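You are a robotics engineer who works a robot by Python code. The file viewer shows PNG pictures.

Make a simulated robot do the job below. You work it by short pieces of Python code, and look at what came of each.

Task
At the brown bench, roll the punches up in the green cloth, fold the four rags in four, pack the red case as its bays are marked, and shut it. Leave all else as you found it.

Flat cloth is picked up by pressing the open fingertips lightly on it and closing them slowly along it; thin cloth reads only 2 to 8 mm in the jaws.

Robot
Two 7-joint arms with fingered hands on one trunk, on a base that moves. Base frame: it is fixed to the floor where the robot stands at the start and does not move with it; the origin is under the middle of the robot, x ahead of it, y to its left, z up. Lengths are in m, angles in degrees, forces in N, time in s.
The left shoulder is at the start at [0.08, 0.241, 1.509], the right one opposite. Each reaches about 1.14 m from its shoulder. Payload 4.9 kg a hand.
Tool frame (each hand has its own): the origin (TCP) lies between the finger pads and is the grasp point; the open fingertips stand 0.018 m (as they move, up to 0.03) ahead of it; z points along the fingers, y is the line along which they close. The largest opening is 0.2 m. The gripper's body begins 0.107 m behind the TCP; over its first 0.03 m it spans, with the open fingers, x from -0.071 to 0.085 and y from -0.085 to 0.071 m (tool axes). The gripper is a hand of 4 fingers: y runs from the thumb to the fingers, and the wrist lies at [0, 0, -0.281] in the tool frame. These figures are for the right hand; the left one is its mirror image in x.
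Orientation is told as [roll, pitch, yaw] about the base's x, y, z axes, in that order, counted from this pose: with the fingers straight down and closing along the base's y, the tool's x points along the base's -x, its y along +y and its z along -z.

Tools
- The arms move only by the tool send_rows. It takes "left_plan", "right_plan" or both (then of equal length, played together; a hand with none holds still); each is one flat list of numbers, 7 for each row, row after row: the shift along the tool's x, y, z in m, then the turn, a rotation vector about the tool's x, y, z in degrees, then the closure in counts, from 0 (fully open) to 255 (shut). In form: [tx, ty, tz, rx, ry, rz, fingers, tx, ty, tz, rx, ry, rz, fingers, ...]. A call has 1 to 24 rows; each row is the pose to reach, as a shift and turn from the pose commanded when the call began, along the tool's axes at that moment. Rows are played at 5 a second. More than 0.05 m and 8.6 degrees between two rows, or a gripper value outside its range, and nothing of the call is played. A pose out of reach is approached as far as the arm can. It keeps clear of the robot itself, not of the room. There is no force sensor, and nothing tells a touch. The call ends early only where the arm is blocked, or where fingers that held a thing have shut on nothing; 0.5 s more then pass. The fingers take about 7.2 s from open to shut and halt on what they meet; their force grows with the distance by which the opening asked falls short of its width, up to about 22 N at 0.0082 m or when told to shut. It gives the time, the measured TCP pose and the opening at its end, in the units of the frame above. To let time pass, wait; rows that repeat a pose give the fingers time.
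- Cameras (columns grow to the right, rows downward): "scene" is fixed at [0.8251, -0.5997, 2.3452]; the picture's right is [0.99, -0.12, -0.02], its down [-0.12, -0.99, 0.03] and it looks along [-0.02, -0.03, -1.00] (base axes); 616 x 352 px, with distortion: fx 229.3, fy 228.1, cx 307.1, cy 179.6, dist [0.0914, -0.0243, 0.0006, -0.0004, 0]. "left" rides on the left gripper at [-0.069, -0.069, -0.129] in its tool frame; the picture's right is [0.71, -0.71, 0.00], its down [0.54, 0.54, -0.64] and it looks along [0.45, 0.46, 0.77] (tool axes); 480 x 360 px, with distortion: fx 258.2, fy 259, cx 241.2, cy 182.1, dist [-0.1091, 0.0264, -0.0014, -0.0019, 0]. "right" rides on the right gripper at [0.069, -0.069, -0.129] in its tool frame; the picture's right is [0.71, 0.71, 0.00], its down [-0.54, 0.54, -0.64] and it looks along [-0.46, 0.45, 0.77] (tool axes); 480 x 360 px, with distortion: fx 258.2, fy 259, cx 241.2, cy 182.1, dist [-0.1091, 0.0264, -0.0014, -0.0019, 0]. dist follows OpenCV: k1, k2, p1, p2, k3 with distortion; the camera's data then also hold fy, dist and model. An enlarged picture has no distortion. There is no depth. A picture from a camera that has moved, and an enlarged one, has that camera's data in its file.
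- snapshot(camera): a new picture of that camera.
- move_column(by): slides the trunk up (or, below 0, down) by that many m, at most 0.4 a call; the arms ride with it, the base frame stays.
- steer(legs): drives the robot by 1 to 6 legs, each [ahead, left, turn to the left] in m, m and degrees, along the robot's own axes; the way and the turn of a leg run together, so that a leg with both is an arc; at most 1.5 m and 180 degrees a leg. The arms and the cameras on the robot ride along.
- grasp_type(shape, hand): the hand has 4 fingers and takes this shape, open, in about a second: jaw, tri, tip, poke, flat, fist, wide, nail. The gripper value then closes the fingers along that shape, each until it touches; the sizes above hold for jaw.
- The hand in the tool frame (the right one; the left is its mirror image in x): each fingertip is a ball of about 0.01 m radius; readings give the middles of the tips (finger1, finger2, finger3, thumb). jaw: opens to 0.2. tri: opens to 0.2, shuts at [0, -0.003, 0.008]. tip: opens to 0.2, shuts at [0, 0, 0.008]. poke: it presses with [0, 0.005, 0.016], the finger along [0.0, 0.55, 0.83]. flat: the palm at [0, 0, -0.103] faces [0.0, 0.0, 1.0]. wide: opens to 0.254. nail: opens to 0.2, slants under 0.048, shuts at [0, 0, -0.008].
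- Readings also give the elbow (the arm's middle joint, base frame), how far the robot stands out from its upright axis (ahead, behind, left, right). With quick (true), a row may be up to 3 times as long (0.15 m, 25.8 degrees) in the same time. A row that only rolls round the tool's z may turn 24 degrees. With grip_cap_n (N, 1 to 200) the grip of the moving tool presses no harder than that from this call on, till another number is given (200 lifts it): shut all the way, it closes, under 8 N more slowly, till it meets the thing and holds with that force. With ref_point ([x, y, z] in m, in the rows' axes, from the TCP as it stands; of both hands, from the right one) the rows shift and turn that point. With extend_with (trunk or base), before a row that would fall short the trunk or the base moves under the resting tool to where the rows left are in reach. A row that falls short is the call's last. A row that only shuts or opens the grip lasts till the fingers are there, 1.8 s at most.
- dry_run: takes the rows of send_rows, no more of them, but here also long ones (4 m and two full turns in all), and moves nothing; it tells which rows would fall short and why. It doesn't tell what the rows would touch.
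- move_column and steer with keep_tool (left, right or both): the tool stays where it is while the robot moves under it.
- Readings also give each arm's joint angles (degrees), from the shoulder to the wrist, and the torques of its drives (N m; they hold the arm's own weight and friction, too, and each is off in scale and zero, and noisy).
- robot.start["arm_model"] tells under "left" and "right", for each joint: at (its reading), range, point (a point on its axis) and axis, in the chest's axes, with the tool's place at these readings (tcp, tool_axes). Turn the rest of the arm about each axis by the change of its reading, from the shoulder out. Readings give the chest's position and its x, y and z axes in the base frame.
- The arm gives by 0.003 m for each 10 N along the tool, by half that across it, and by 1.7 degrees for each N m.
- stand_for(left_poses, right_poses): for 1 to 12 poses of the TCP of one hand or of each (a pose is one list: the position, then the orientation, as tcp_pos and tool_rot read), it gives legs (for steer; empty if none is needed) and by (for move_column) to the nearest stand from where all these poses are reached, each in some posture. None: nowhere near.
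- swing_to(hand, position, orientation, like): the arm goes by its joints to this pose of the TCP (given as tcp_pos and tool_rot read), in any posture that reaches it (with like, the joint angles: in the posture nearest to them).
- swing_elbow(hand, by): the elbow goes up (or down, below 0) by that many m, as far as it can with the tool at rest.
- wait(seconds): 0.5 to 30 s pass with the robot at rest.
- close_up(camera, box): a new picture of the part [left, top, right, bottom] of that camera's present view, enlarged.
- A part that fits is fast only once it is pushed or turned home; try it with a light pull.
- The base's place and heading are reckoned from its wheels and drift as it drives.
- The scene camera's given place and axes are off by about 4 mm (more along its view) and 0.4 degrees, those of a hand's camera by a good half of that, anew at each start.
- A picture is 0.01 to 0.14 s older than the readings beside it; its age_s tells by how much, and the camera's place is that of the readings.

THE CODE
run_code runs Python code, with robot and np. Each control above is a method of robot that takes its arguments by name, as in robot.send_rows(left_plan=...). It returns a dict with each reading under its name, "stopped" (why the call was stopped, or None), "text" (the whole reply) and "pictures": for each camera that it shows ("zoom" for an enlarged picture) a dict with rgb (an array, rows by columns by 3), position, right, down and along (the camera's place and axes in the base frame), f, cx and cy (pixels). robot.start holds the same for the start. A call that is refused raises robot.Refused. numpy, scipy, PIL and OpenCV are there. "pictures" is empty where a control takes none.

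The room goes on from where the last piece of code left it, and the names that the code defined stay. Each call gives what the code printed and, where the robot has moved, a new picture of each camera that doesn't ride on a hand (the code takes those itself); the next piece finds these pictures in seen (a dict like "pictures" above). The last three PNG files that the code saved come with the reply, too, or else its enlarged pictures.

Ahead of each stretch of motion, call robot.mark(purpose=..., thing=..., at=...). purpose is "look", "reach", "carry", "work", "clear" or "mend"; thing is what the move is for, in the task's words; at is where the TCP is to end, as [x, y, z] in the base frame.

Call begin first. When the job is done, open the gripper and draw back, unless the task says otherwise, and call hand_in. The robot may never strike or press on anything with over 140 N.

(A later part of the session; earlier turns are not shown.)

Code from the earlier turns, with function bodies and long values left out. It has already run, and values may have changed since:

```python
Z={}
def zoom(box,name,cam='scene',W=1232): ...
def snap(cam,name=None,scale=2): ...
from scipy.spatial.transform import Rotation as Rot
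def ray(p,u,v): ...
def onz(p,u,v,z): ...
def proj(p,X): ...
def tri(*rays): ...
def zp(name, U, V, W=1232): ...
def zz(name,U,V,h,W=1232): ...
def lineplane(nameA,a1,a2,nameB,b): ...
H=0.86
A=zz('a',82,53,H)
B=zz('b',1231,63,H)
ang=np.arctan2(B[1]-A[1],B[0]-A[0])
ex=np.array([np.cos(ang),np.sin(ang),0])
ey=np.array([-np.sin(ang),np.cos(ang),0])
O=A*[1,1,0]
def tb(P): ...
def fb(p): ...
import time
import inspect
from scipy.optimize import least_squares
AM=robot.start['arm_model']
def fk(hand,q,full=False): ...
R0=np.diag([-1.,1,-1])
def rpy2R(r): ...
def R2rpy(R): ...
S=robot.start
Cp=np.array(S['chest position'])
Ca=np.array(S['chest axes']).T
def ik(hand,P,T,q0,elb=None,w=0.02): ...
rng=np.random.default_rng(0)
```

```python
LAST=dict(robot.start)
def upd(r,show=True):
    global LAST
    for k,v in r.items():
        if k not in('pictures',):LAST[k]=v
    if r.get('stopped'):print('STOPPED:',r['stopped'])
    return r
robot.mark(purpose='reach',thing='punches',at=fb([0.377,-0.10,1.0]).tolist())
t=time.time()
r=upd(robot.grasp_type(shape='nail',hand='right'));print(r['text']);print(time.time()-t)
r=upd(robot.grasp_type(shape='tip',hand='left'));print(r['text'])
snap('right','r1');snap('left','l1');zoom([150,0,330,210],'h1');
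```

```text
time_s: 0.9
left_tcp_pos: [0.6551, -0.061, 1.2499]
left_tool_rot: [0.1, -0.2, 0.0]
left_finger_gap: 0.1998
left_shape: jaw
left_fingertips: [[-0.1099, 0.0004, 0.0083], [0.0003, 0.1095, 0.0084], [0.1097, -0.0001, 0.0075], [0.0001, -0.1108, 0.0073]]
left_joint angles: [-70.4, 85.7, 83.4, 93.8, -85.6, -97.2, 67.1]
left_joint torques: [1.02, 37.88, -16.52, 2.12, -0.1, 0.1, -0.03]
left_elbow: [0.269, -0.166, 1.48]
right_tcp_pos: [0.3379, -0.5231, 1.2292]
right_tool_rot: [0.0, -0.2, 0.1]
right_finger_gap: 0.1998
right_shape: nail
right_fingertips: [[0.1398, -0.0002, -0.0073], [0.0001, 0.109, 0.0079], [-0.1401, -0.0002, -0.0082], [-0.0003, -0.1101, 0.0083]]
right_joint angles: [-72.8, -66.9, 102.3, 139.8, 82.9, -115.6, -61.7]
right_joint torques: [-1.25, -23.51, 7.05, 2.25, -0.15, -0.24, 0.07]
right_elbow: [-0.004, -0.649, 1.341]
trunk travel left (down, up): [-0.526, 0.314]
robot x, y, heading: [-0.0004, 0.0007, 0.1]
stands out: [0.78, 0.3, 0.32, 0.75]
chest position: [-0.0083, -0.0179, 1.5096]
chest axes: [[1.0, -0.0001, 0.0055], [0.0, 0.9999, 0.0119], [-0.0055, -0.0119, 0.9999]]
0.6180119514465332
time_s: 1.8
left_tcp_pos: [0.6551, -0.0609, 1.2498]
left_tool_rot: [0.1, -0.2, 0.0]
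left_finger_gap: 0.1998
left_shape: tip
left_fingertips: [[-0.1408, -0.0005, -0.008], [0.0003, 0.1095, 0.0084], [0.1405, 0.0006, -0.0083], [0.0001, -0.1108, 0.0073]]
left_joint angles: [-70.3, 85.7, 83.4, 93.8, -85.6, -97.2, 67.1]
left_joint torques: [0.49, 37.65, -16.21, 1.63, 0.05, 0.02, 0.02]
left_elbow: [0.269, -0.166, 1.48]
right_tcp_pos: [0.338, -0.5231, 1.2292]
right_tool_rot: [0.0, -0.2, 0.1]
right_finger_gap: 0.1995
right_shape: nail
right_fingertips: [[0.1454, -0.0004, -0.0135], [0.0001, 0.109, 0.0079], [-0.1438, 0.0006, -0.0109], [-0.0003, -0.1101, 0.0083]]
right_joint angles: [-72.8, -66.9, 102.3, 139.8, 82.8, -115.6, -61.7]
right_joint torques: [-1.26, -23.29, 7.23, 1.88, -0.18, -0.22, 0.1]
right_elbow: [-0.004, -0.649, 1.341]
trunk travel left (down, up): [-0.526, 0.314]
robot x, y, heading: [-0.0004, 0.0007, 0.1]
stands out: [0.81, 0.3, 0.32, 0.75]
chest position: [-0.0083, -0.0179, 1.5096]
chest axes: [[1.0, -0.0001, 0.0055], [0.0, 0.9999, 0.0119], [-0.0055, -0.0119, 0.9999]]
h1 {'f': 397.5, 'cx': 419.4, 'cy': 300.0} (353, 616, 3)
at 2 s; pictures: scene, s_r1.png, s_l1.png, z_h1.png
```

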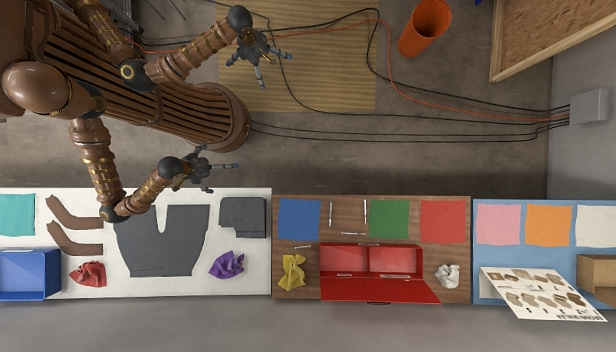

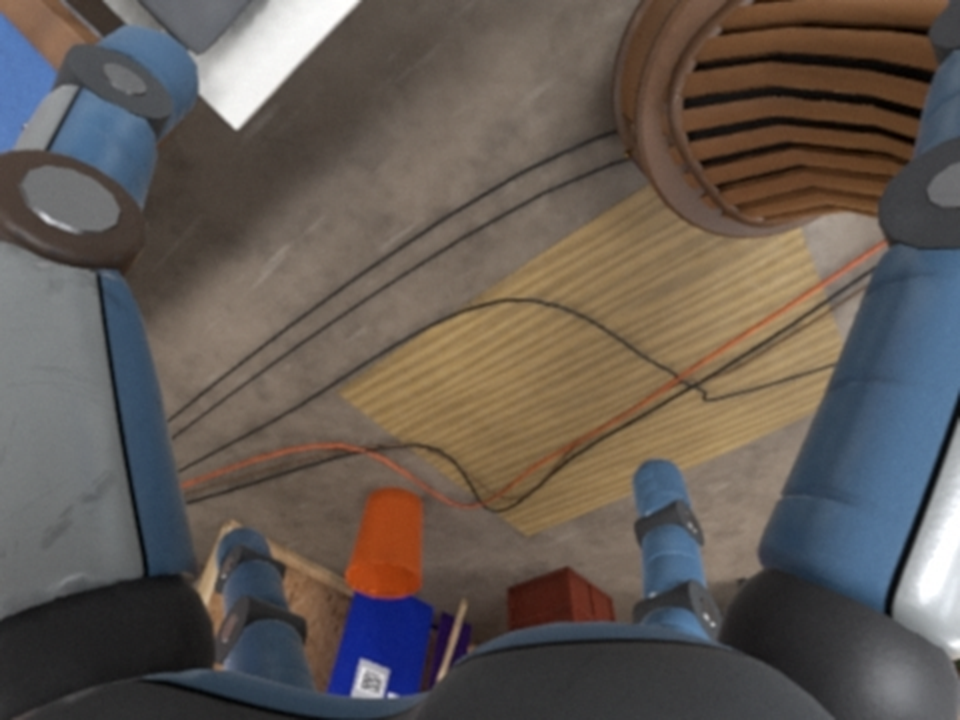

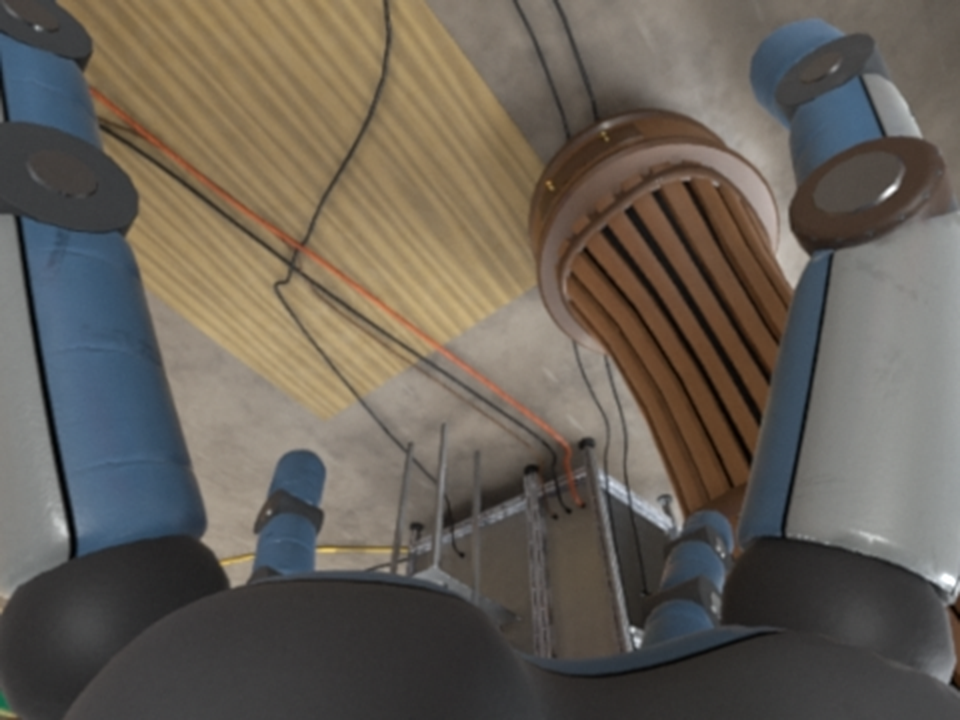

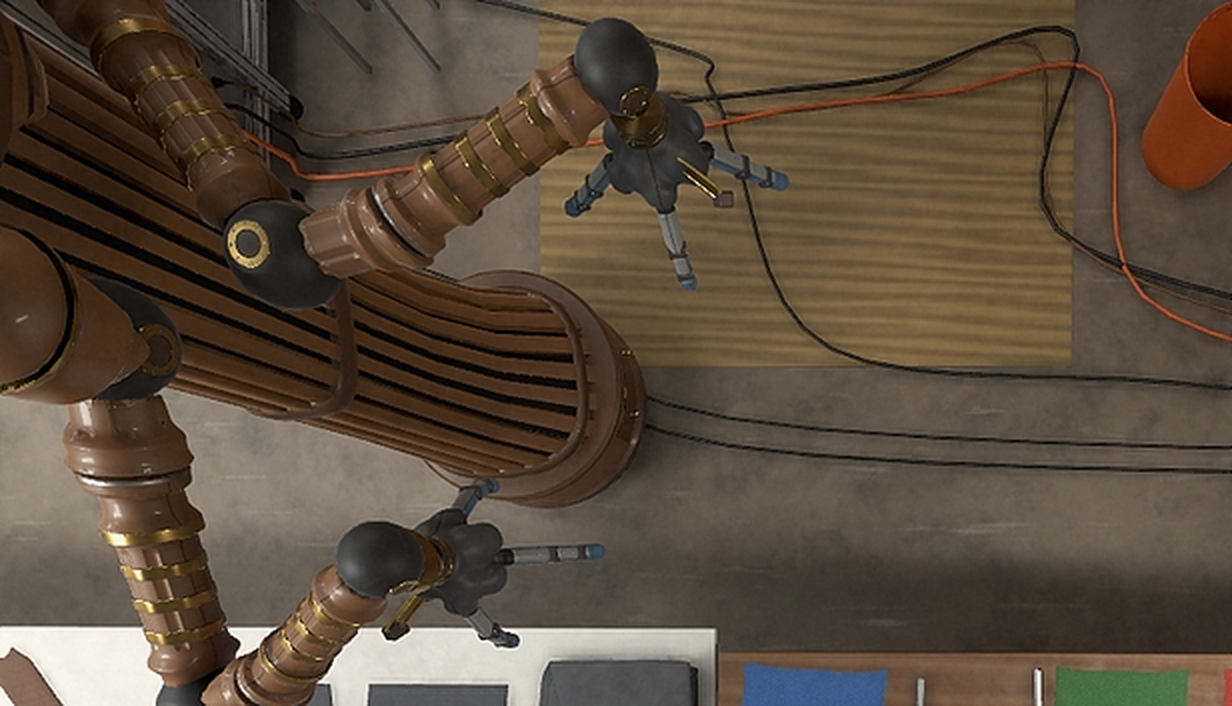

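```python
def leg(p0,p1):
    # poses (x,y,heading deg) -> constant twist leg
    th=np.radians(p1[2]-p0[2]);h=np.radians(p0[2])
    d=np.array([[np.cos(h),np.sin(h)],[-np.sin(h),np.cos(h)]])@(np.array(p1[:2])-p0[:2])
    if abs(th)>1e-4:
        V=np.array([[np.sin(th),-(1-np.cos(th))],[1-np.cos(th),np.sin(th)]])/th;d=np.linalg.solve(V,d)
    return [float(d[0]),float(d[1]),float(np.degrees(th))]
HEAD=np.degrees(ang)-90
p0=np.array(LAST['robot x, y, heading']);p1=np.r_[fb([0.20,0.58,0])[:2],p0[2]];p2=np.r_[fb([0.58,0.39,0])[:2],HEAD]
legs=[leg(p0,p1),leg(p1,p2)];print(legs,p2)
robot.mark(purpose='reach',thing='brown bench',at=fb([0.06,0.05,1.23]).tolist())
r=upd(robot.steer(legs=legs));print(r['text'])
snap('right','r2');snap('left','l2');snap('scene','s2');
```

```text
[[0.8290763326087078, -0.1657295210185269, 0.0], [0.4638342250114771, 0.1239519697567602, -96.94644683023668]] [  1.1836  -0.3975 -96.8464]
STOPPED: stopped in leg 1: the robot was blocked (the scanner: something stands in the base's way); the commanded pose is now the measured one
time_s: 5.0
left_tcp_pos: [0.6692, -0.0637, 1.2497]
left_tool_rot: [0.1, -0.2, 0.0]
left_finger_gap: 0.1995
left_shape: tip
left_fingertips: [[-0.147, -0.0003, -0.0127], [0.0003, 0.1095, 0.0084], [0.1459, -0.0007, -0.013], [0.0001, -0.1108, 0.0073]]
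left_joint angles: [-70.3, 85.7, 83.4, 93.8, -85.6, -97.2, 67.0]
left_joint torques: [-0.66, 37.22, -16.52, 2.79, 0.07, 0.17, -0.13]
left_elbow: [0.283, -0.169, 1.48]
right_tcp_pos: [0.3511, -0.5261, 1.2284]
right_tool_rot: [0.0, -0.2, 0.1]
right_finger_gap: 0.1995
right_shape: nail
right_fingertips: [[0.1454, -0.0004, -0.0135], [0.0001, 0.109, 0.0079], [-0.1438, 0.0006, -0.0109], [-0.0003, -0.1101, 0.0083]]
right_joint angles: [-72.6, -66.8, 102.2, 139.9, 82.7, -115.6, -61.8]
right_joint torques: [-1.2, -23.36, 7.14, 2.11, -0.13, -0.23, 0.11]
right_elbow: [0.009, -0.652, 1.341]
trunk travel left (down, up): [-0.526, 0.314]
robot x, y, heading: [0.0162, -0.0003, 0.3]
stands out: [0.82, 0.3, 0.32, 0.75]
chest position: [0.0056, -0.0211, 1.5096]
chest axes: [[1.0, 0.0001, 0.0054], [-0.0001, 0.9999, 0.0119], [-0.0054, -0.0119, 0.9999]]
stopped in leg 1: the robot was blocked (the scanner: something stands in the base's way); the commanded pose is now the measured one
at 5 s; pictures: scene, s_r2.png, s_l2.png, s_s2.png
```

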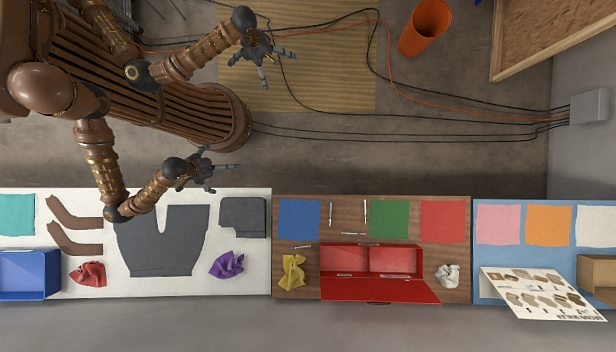

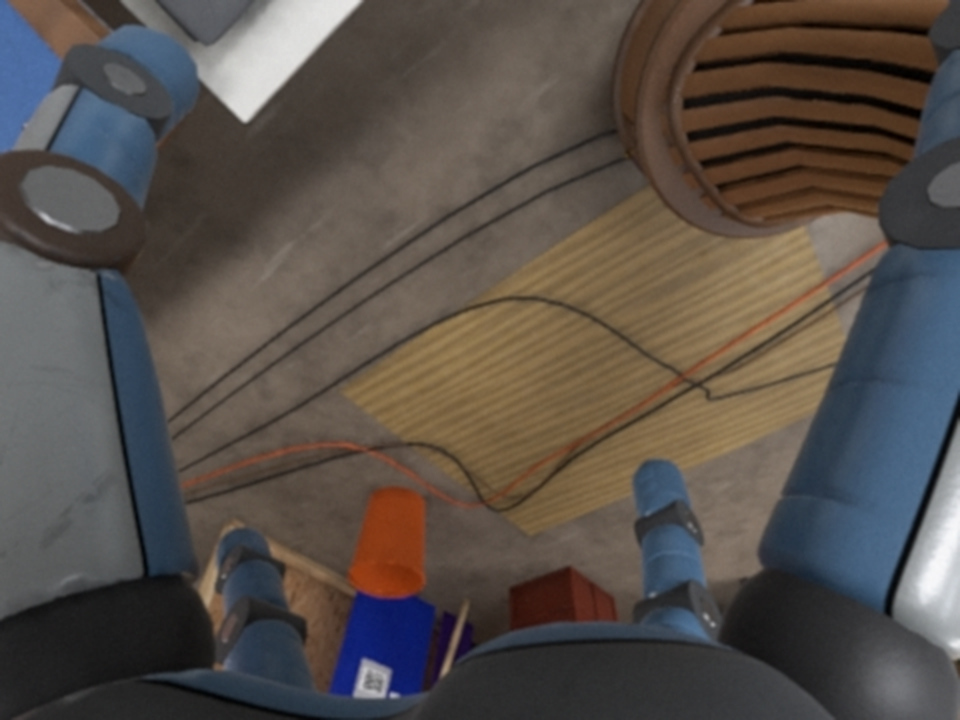

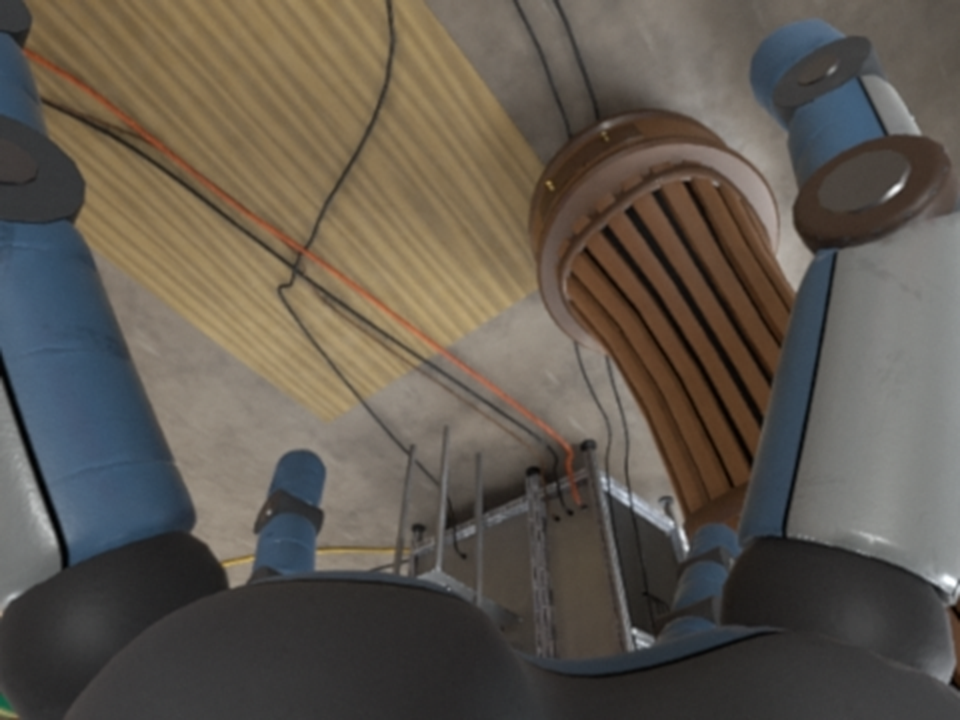

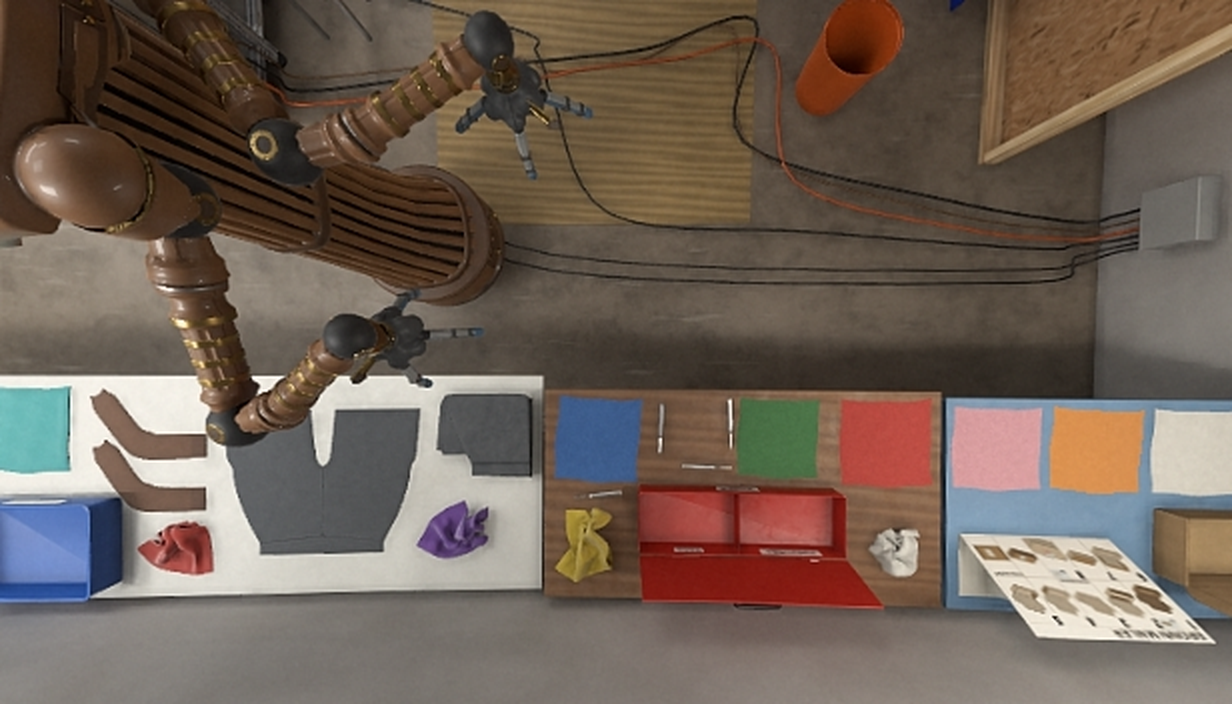

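```python
zoom([100,0,220,70],'pr');zoom([170,170,370,320],'prl',cam='left');zoom([240,30,420,200],'bl',cam='left');
```

```text
pr {'f': 1186.5, 'cx': 1025.8, 'cy': 889.5} (353, 616, 3)
prl {'f': 582.8, 'cx': 168.3, 'cy': 27.7} (358, 480, 3)
bl {'f': 503.0, 'cx': 50.7, 'cy': 321.2} (358, 480, 3)
at 5 s; pictures: z_pr.png, z_prl.png, z_bl.png
```

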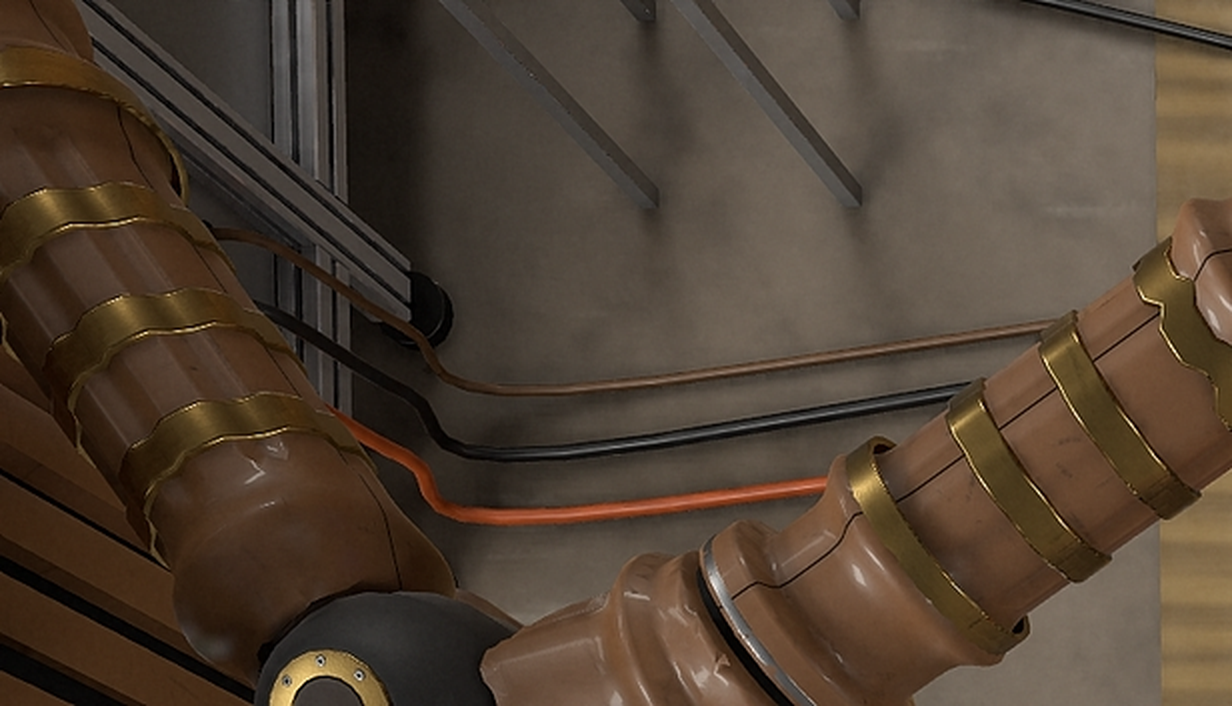

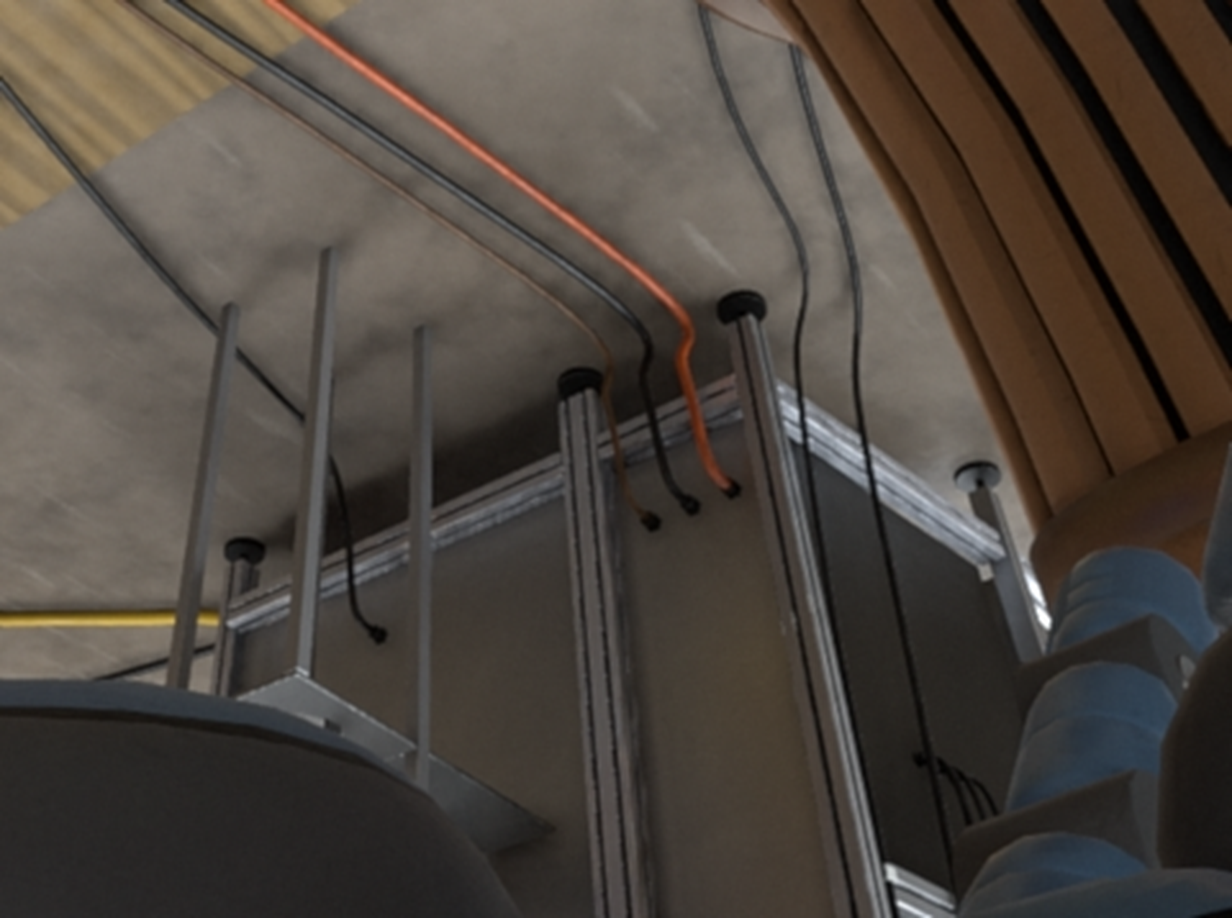

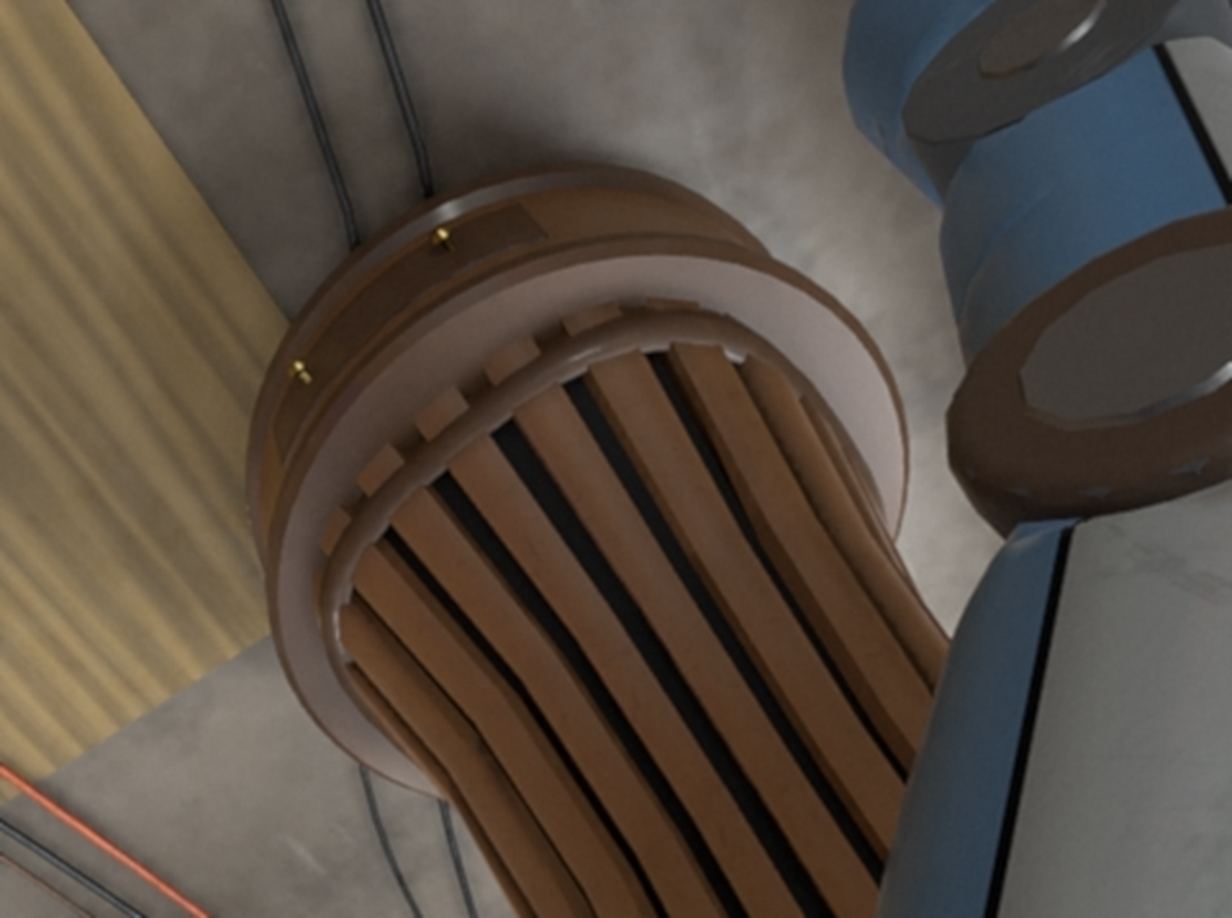

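```python
zoom([170,70,370,200],'fl');zoom([120,0,380,200],'fr',cam='right');zoom([0,80,230,215],'fl2');
```

```text
fl {'f': 630.0, 'cx': 405.0, 'cy': 296.6} (353, 616, 3)
fr {'f': 430.1, 'cx': 222.1, 'cy': 327.3} (358, 480, 3)
fl2 {'f': 608.7, 'cx': 783.8, 'cy': 259.5} (353, 616, 3)
at 5 s; pictures: z_fl.png, z_fr.png, z_fl2.png
```

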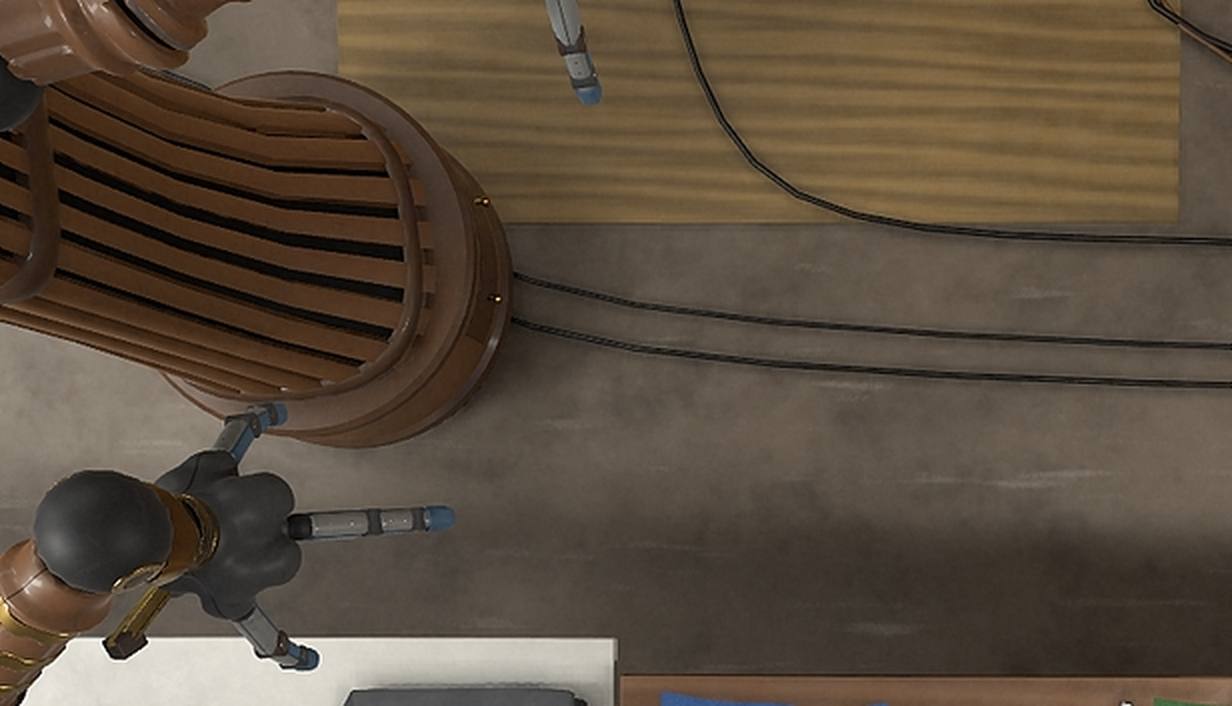

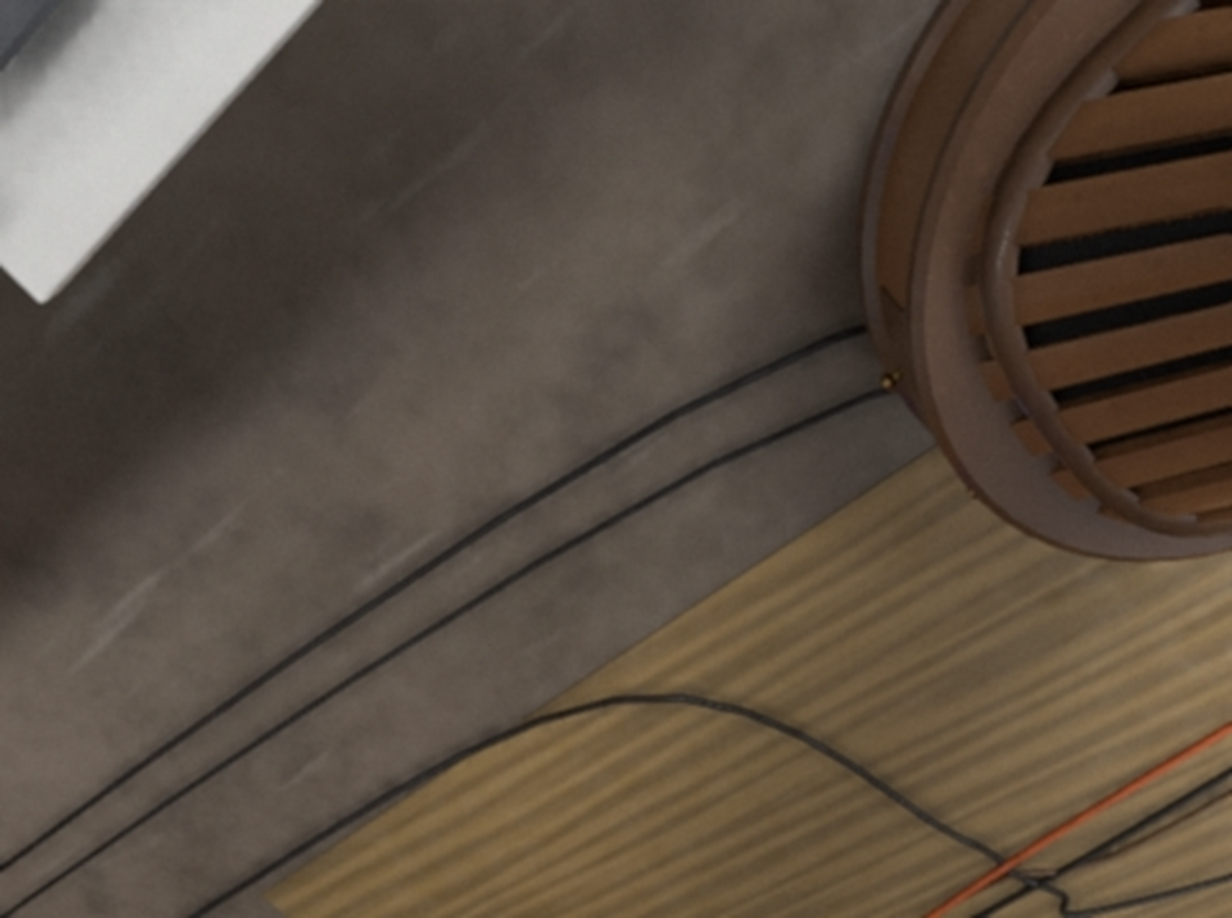

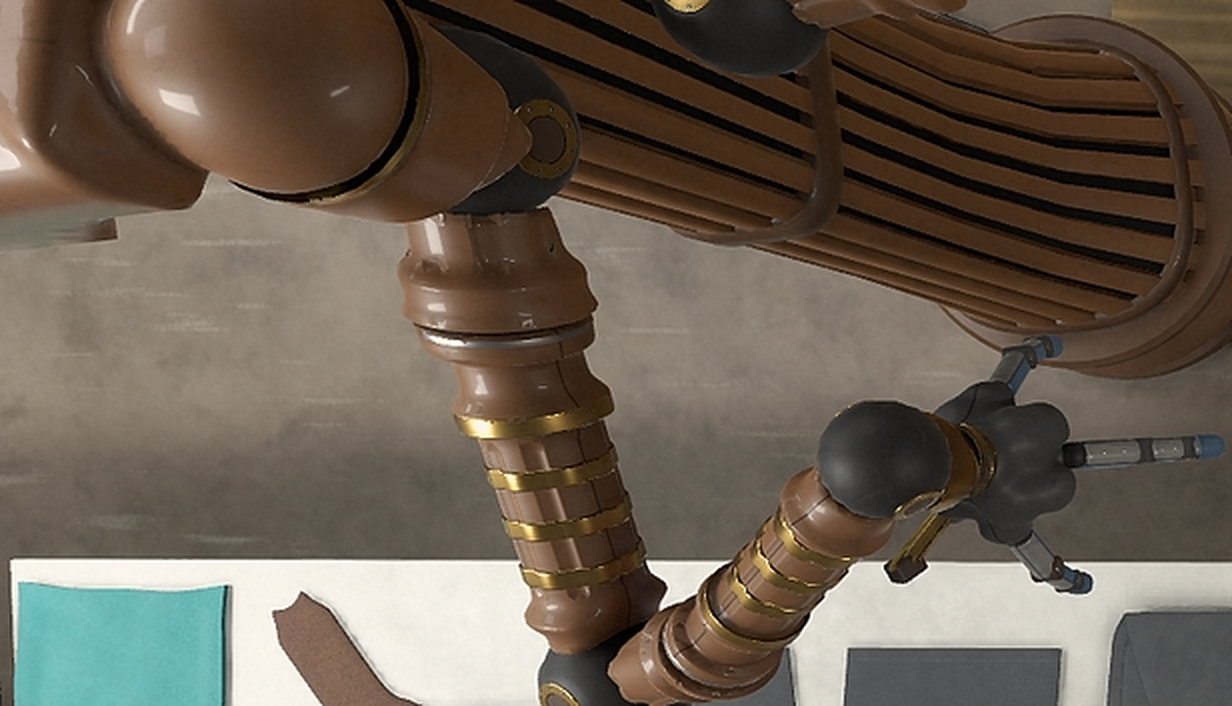

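```python
p0=np.array(LAST['robot x, y, heading']);b0=tb([p0[0],p0[1],0]);print(b0)
p1=np.r_[fb([b0[0],0.46,0])[:2],p0[2]]
p1b=np.r_[fb([0.58,0.46,0])[:2],p0[2]]
legs=[leg(p0,p1),leg(p1,p1b)];print(legs)
r=upd(robot.steer(legs=legs));print(r['time_s'],r['robot x, y, heading'])
```

```text
[-0.6264  0.6452  0.    ]
[[-0.023043600105001182, -0.18379023365441083, 0.0], [1.1970610742471248, -0.15008739119447692, 0.0]]
STOPPED: stopped in leg 1: the robot was blocked (the scanner: something stands in the base's way); the commanded pose is now the measured one
8.0 [0.0139, -0.0133, 0.0]
at 8 s; pictures: scene
```

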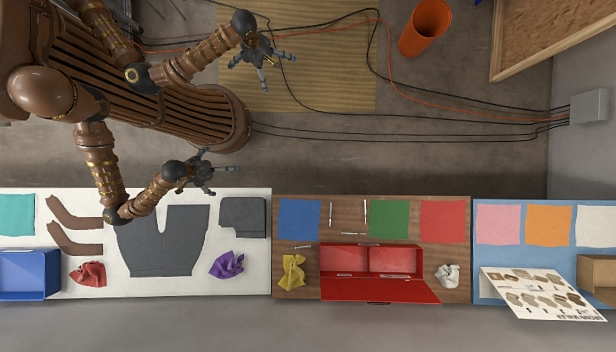

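```python
print(r['text'])
print('feet',[tb(zz('prl',*q,0.01)).round(2) for q in[(741,305),(580,380),(244,550),(977,475)]])
print('stand',[tb(zz('prl',*q,0.0)).round(2) for q in[(328,250),(230,305),(421,327)]])
print('mat',[tb(onz(Z['scene0'],*q,0)).round(2) for q in[(375,111),(260,112),(218,80),(217,10)]])
print('cables',[tb(zz('fl',*q,0.0)).round(2) for q in[(514,275),(514,320),(800,322),(800,367),(1230,346),(1230,383)]],[tb(zz('prl',*q,0.0)).round(2) for q in[(705,10),(800,250),(797,50),(852,260)]])
snap('right','r3');snap('left','l3');zoom([0,0,120,200],'back');
```

```text
time_s: 8.0
left_tcp_pos: [0.6676, -0.0735, 1.2497]
left_tool_rot: [0.1, -0.2, 0.0]
left_finger_gap: 0.1995
left_shape: tip
left_fingertips: [[-0.147, -0.0003, -0.0127], [0.0003, 0.1095, 0.0084], [0.1459, -0.0007, -0.013], [0.0001, -0.1108, 0.0073]]
left_joint angles: [-70.3, 85.7, 83.4, 93.8, -85.6, -97.2, 67.0]
left_joint torques: [-0.58, 37.2, -16.12, 1.14, -0.05, 0.12, 0.02]
left_elbow: [0.281, -0.178, 1.48]
right_tcp_pos: [0.3489, -0.5363, 1.2291]
right_tool_rot: [0.0, -0.2, 0.1]
right_finger_gap: 0.1995
right_shape: nail
right_fingertips: [[0.1454, -0.0004, -0.0135], [0.0001, 0.109, 0.0079], [-0.1438, 0.0006, -0.0109], [-0.0003, -0.1101, 0.0083]]
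right_joint angles: [-72.6, -66.9, 102.3, 140.0, 82.9, -115.6, -61.9]
right_joint torques: [-0.67, -23.82, 7.28, 2.26, -0.15, -0.34, 0.1]
right_elbow: [0.007, -0.662, 1.341]
trunk travel left (down, up): [-0.526, 0.314]
robot x, y, heading: [0.0139, -0.0133, 0.0]
stands out: [0.82, 0.3, 0.32, 0.75]
chest position: [0.0041, -0.0308, 1.5096]
chest axes: [[1.0, 0.0, 0.0054], [0.0, 0.9999, 0.0119], [-0.0054, -0.0119, 0.9999]]
stopped in leg 1: the robot was blocked (the scanner: something stands in the base's way); the commanded pose is now the measured one
feet [array([-1.39,  1.24,  0.01]), array([-1.38,  1.51,  0.01]), array([-1.41,  2.19,  0.01]), array([-1.95,  1.15,  0.01])]
stand [array([-0.96,  1.62,  0.  ]), array([-0.96,  1.8 ,  0.  ]), array([-1.16,  1.62,  0.  ])]
mat [array([0.88, 0.76, 0.  ]), array([-0.26,  0.75,  0.  ]), array([-0.67,  1.06,  0.  ]), array([-0.66,  1.7 ,  0.  ])]
cables [array([-0.34,  0.66,  0.  ]), array([-0.34,  0.58,  0.  ]), array([0.19, 0.57, 0.  ]), array([0.19, 0.49, 0.  ]), array([0.98, 0.53, 0.  ]), array([0.98, 0.46, 0.  ])] [array([-0.92,  1.01,  0.  ]), array([-1.35,  1.12,  0.  ]), array([-1.04,  0.96,  0.  ]), array([-1.41,  1.08,  0.  ])]
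back {'f': 430.1, 'cx': 567.1, 'cy': 316.2} (353, 616, 3)
at 8 s; pictures: s_r3.png, s_l3.png, z_back.png
```

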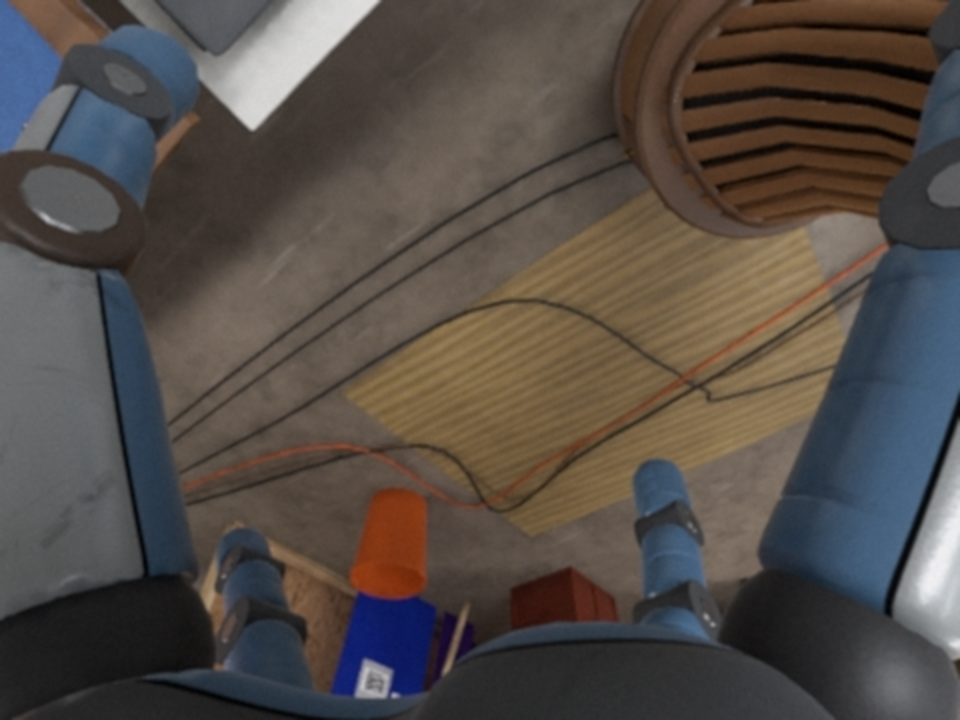

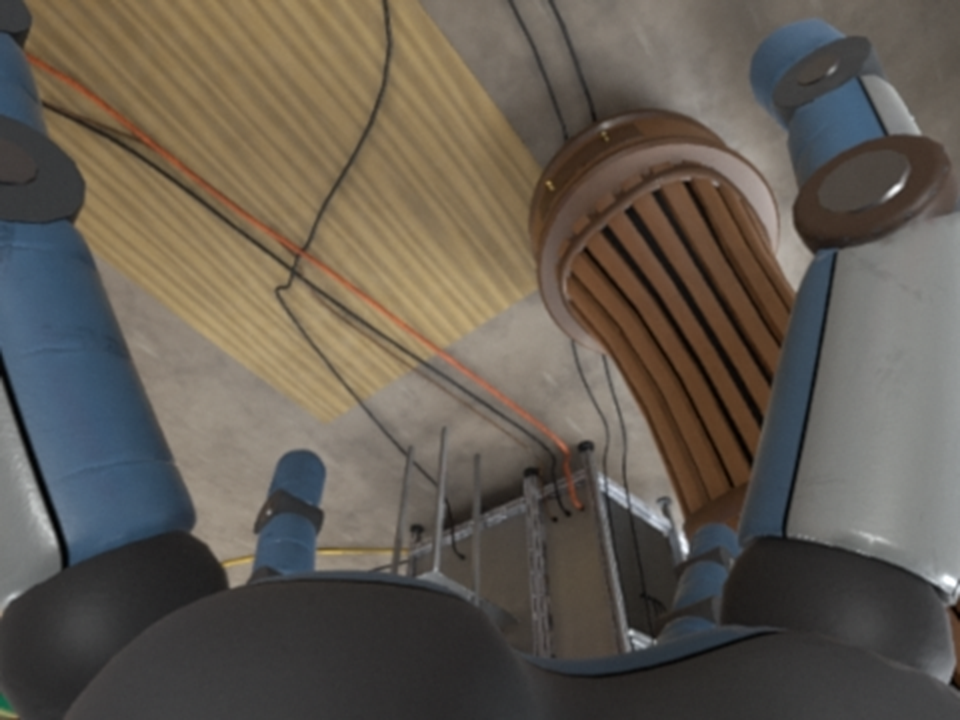

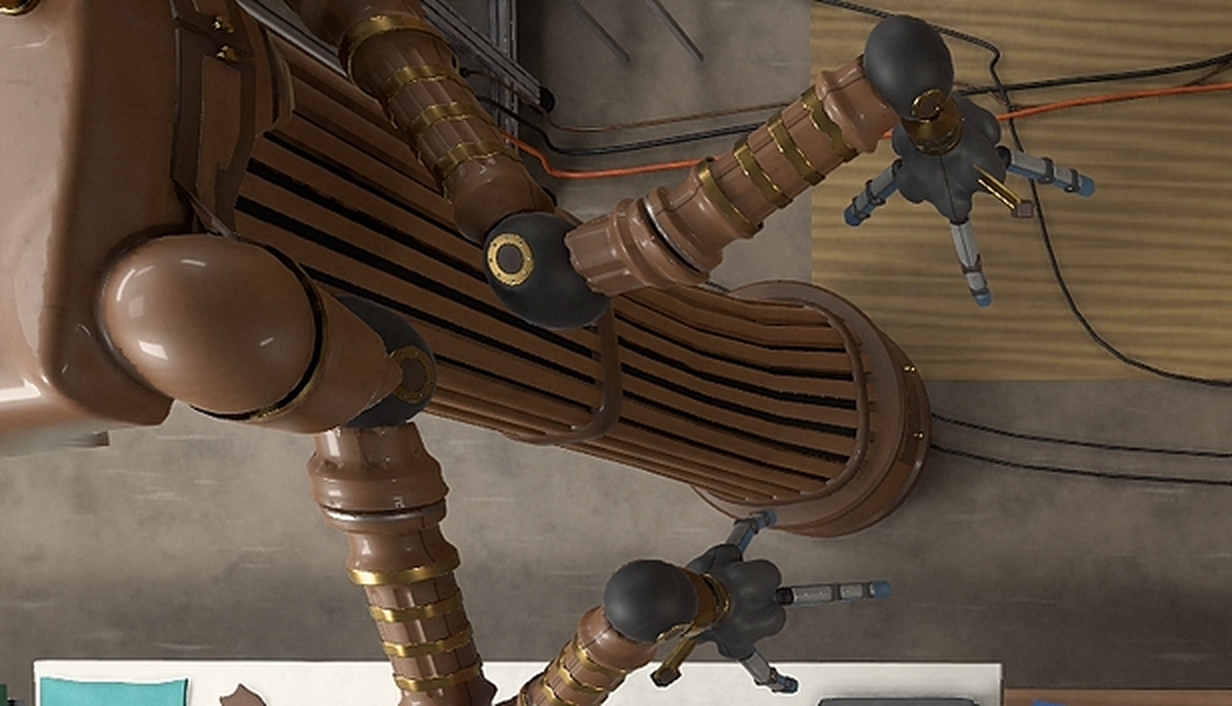

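```python
r=upd(robot.steer(legs=[[1.15,0,0]]));print(r['time_s'],r['robot x, y, heading'])
```

```text
STOPPED: stopped in leg 1: the robot was blocked (the scanner: something stands in the base's way); the commanded pose is now the measured one
11.0 [0.0209, -0.01, 0.0]
at 11 s; pictures: scene
```

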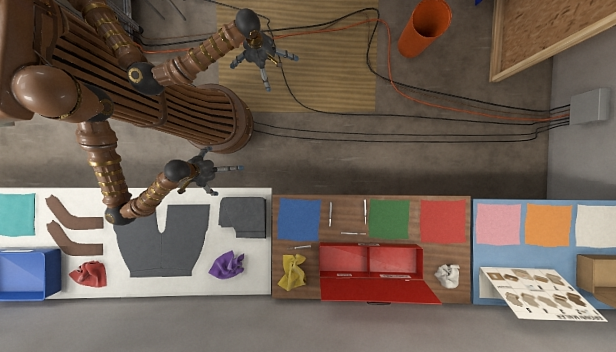

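```python
r=upd(robot.steer(legs=[[0,0,float(HEAD-LAST['robot x, y, heading'][2])]]));print(r['text'])
snap('right','r4');snap('left','l4');snap('scene','s4');
```

```text
STOPPED: stopped in leg 1: the robot was blocked (the scanner: something stands in the base's way); the commanded pose is now the measured one
time_s: 13.4
left_tcp_pos: [0.6788, -0.0755, 1.2497]
left_tool_rot: [0.1, -0.2, -0.2]
left_finger_gap: 0.1995
left_shape: tip
left_fingertips: [[-0.147, -0.0003, -0.0127], [0.0003, 0.1095, 0.0084], [0.1459, -0.0007, -0.013], [0.0001, -0.1108, 0.0073]]
left_joint angles: [-70.3, 85.7, 83.4, 93.8, -85.6, -97.2, 67.0]
left_joint torques: [-0.36, 37.38, -16.94, 0.86, -0.1, 0.15, 0.07]
left_elbow: [0.292, -0.179, 1.48]
right_tcp_pos: [0.3561, -0.5374, 1.2301]
right_tool_rot: [0.0, -0.2, -0.1]
right_finger_gap: 0.1995
right_shape: nail
right_fingertips: [[0.1454, -0.0004, -0.0135], [0.0001, 0.109, 0.0079], [-0.1438, 0.0006, -0.0109], [-0.0003, -0.1101, 0.0083]]
right_joint angles: [-72.2, -66.9, 102.4, 140.2, 83.1, -115.7, -61.9]
right_joint torques: [-1.35, -23.61, 6.91, 2.09, -0.19, -0.21, 0.07]
right_elbow: [0.013, -0.661, 1.342]
trunk travel left (down, up): [-0.526, 0.314]
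robot x, y, heading: [0.0209, -0.01, -0.2]
stands out: [0.82, 0.3, 0.32, 0.75]
chest position: [0.0153, -0.0306, 1.5096]
chest axes: [[1.0, -0.0034, 0.0055], [0.0033, 0.9999, 0.0118], [-0.0055, -0.0118, 0.9999]]
stopped in leg 1: the robot was blocked (the scanner: something stands in the base's way); the commanded pose is now the measured one
at 13 s; pictures: scene, s_r4.png, s_l4.png, s_s4.png
```

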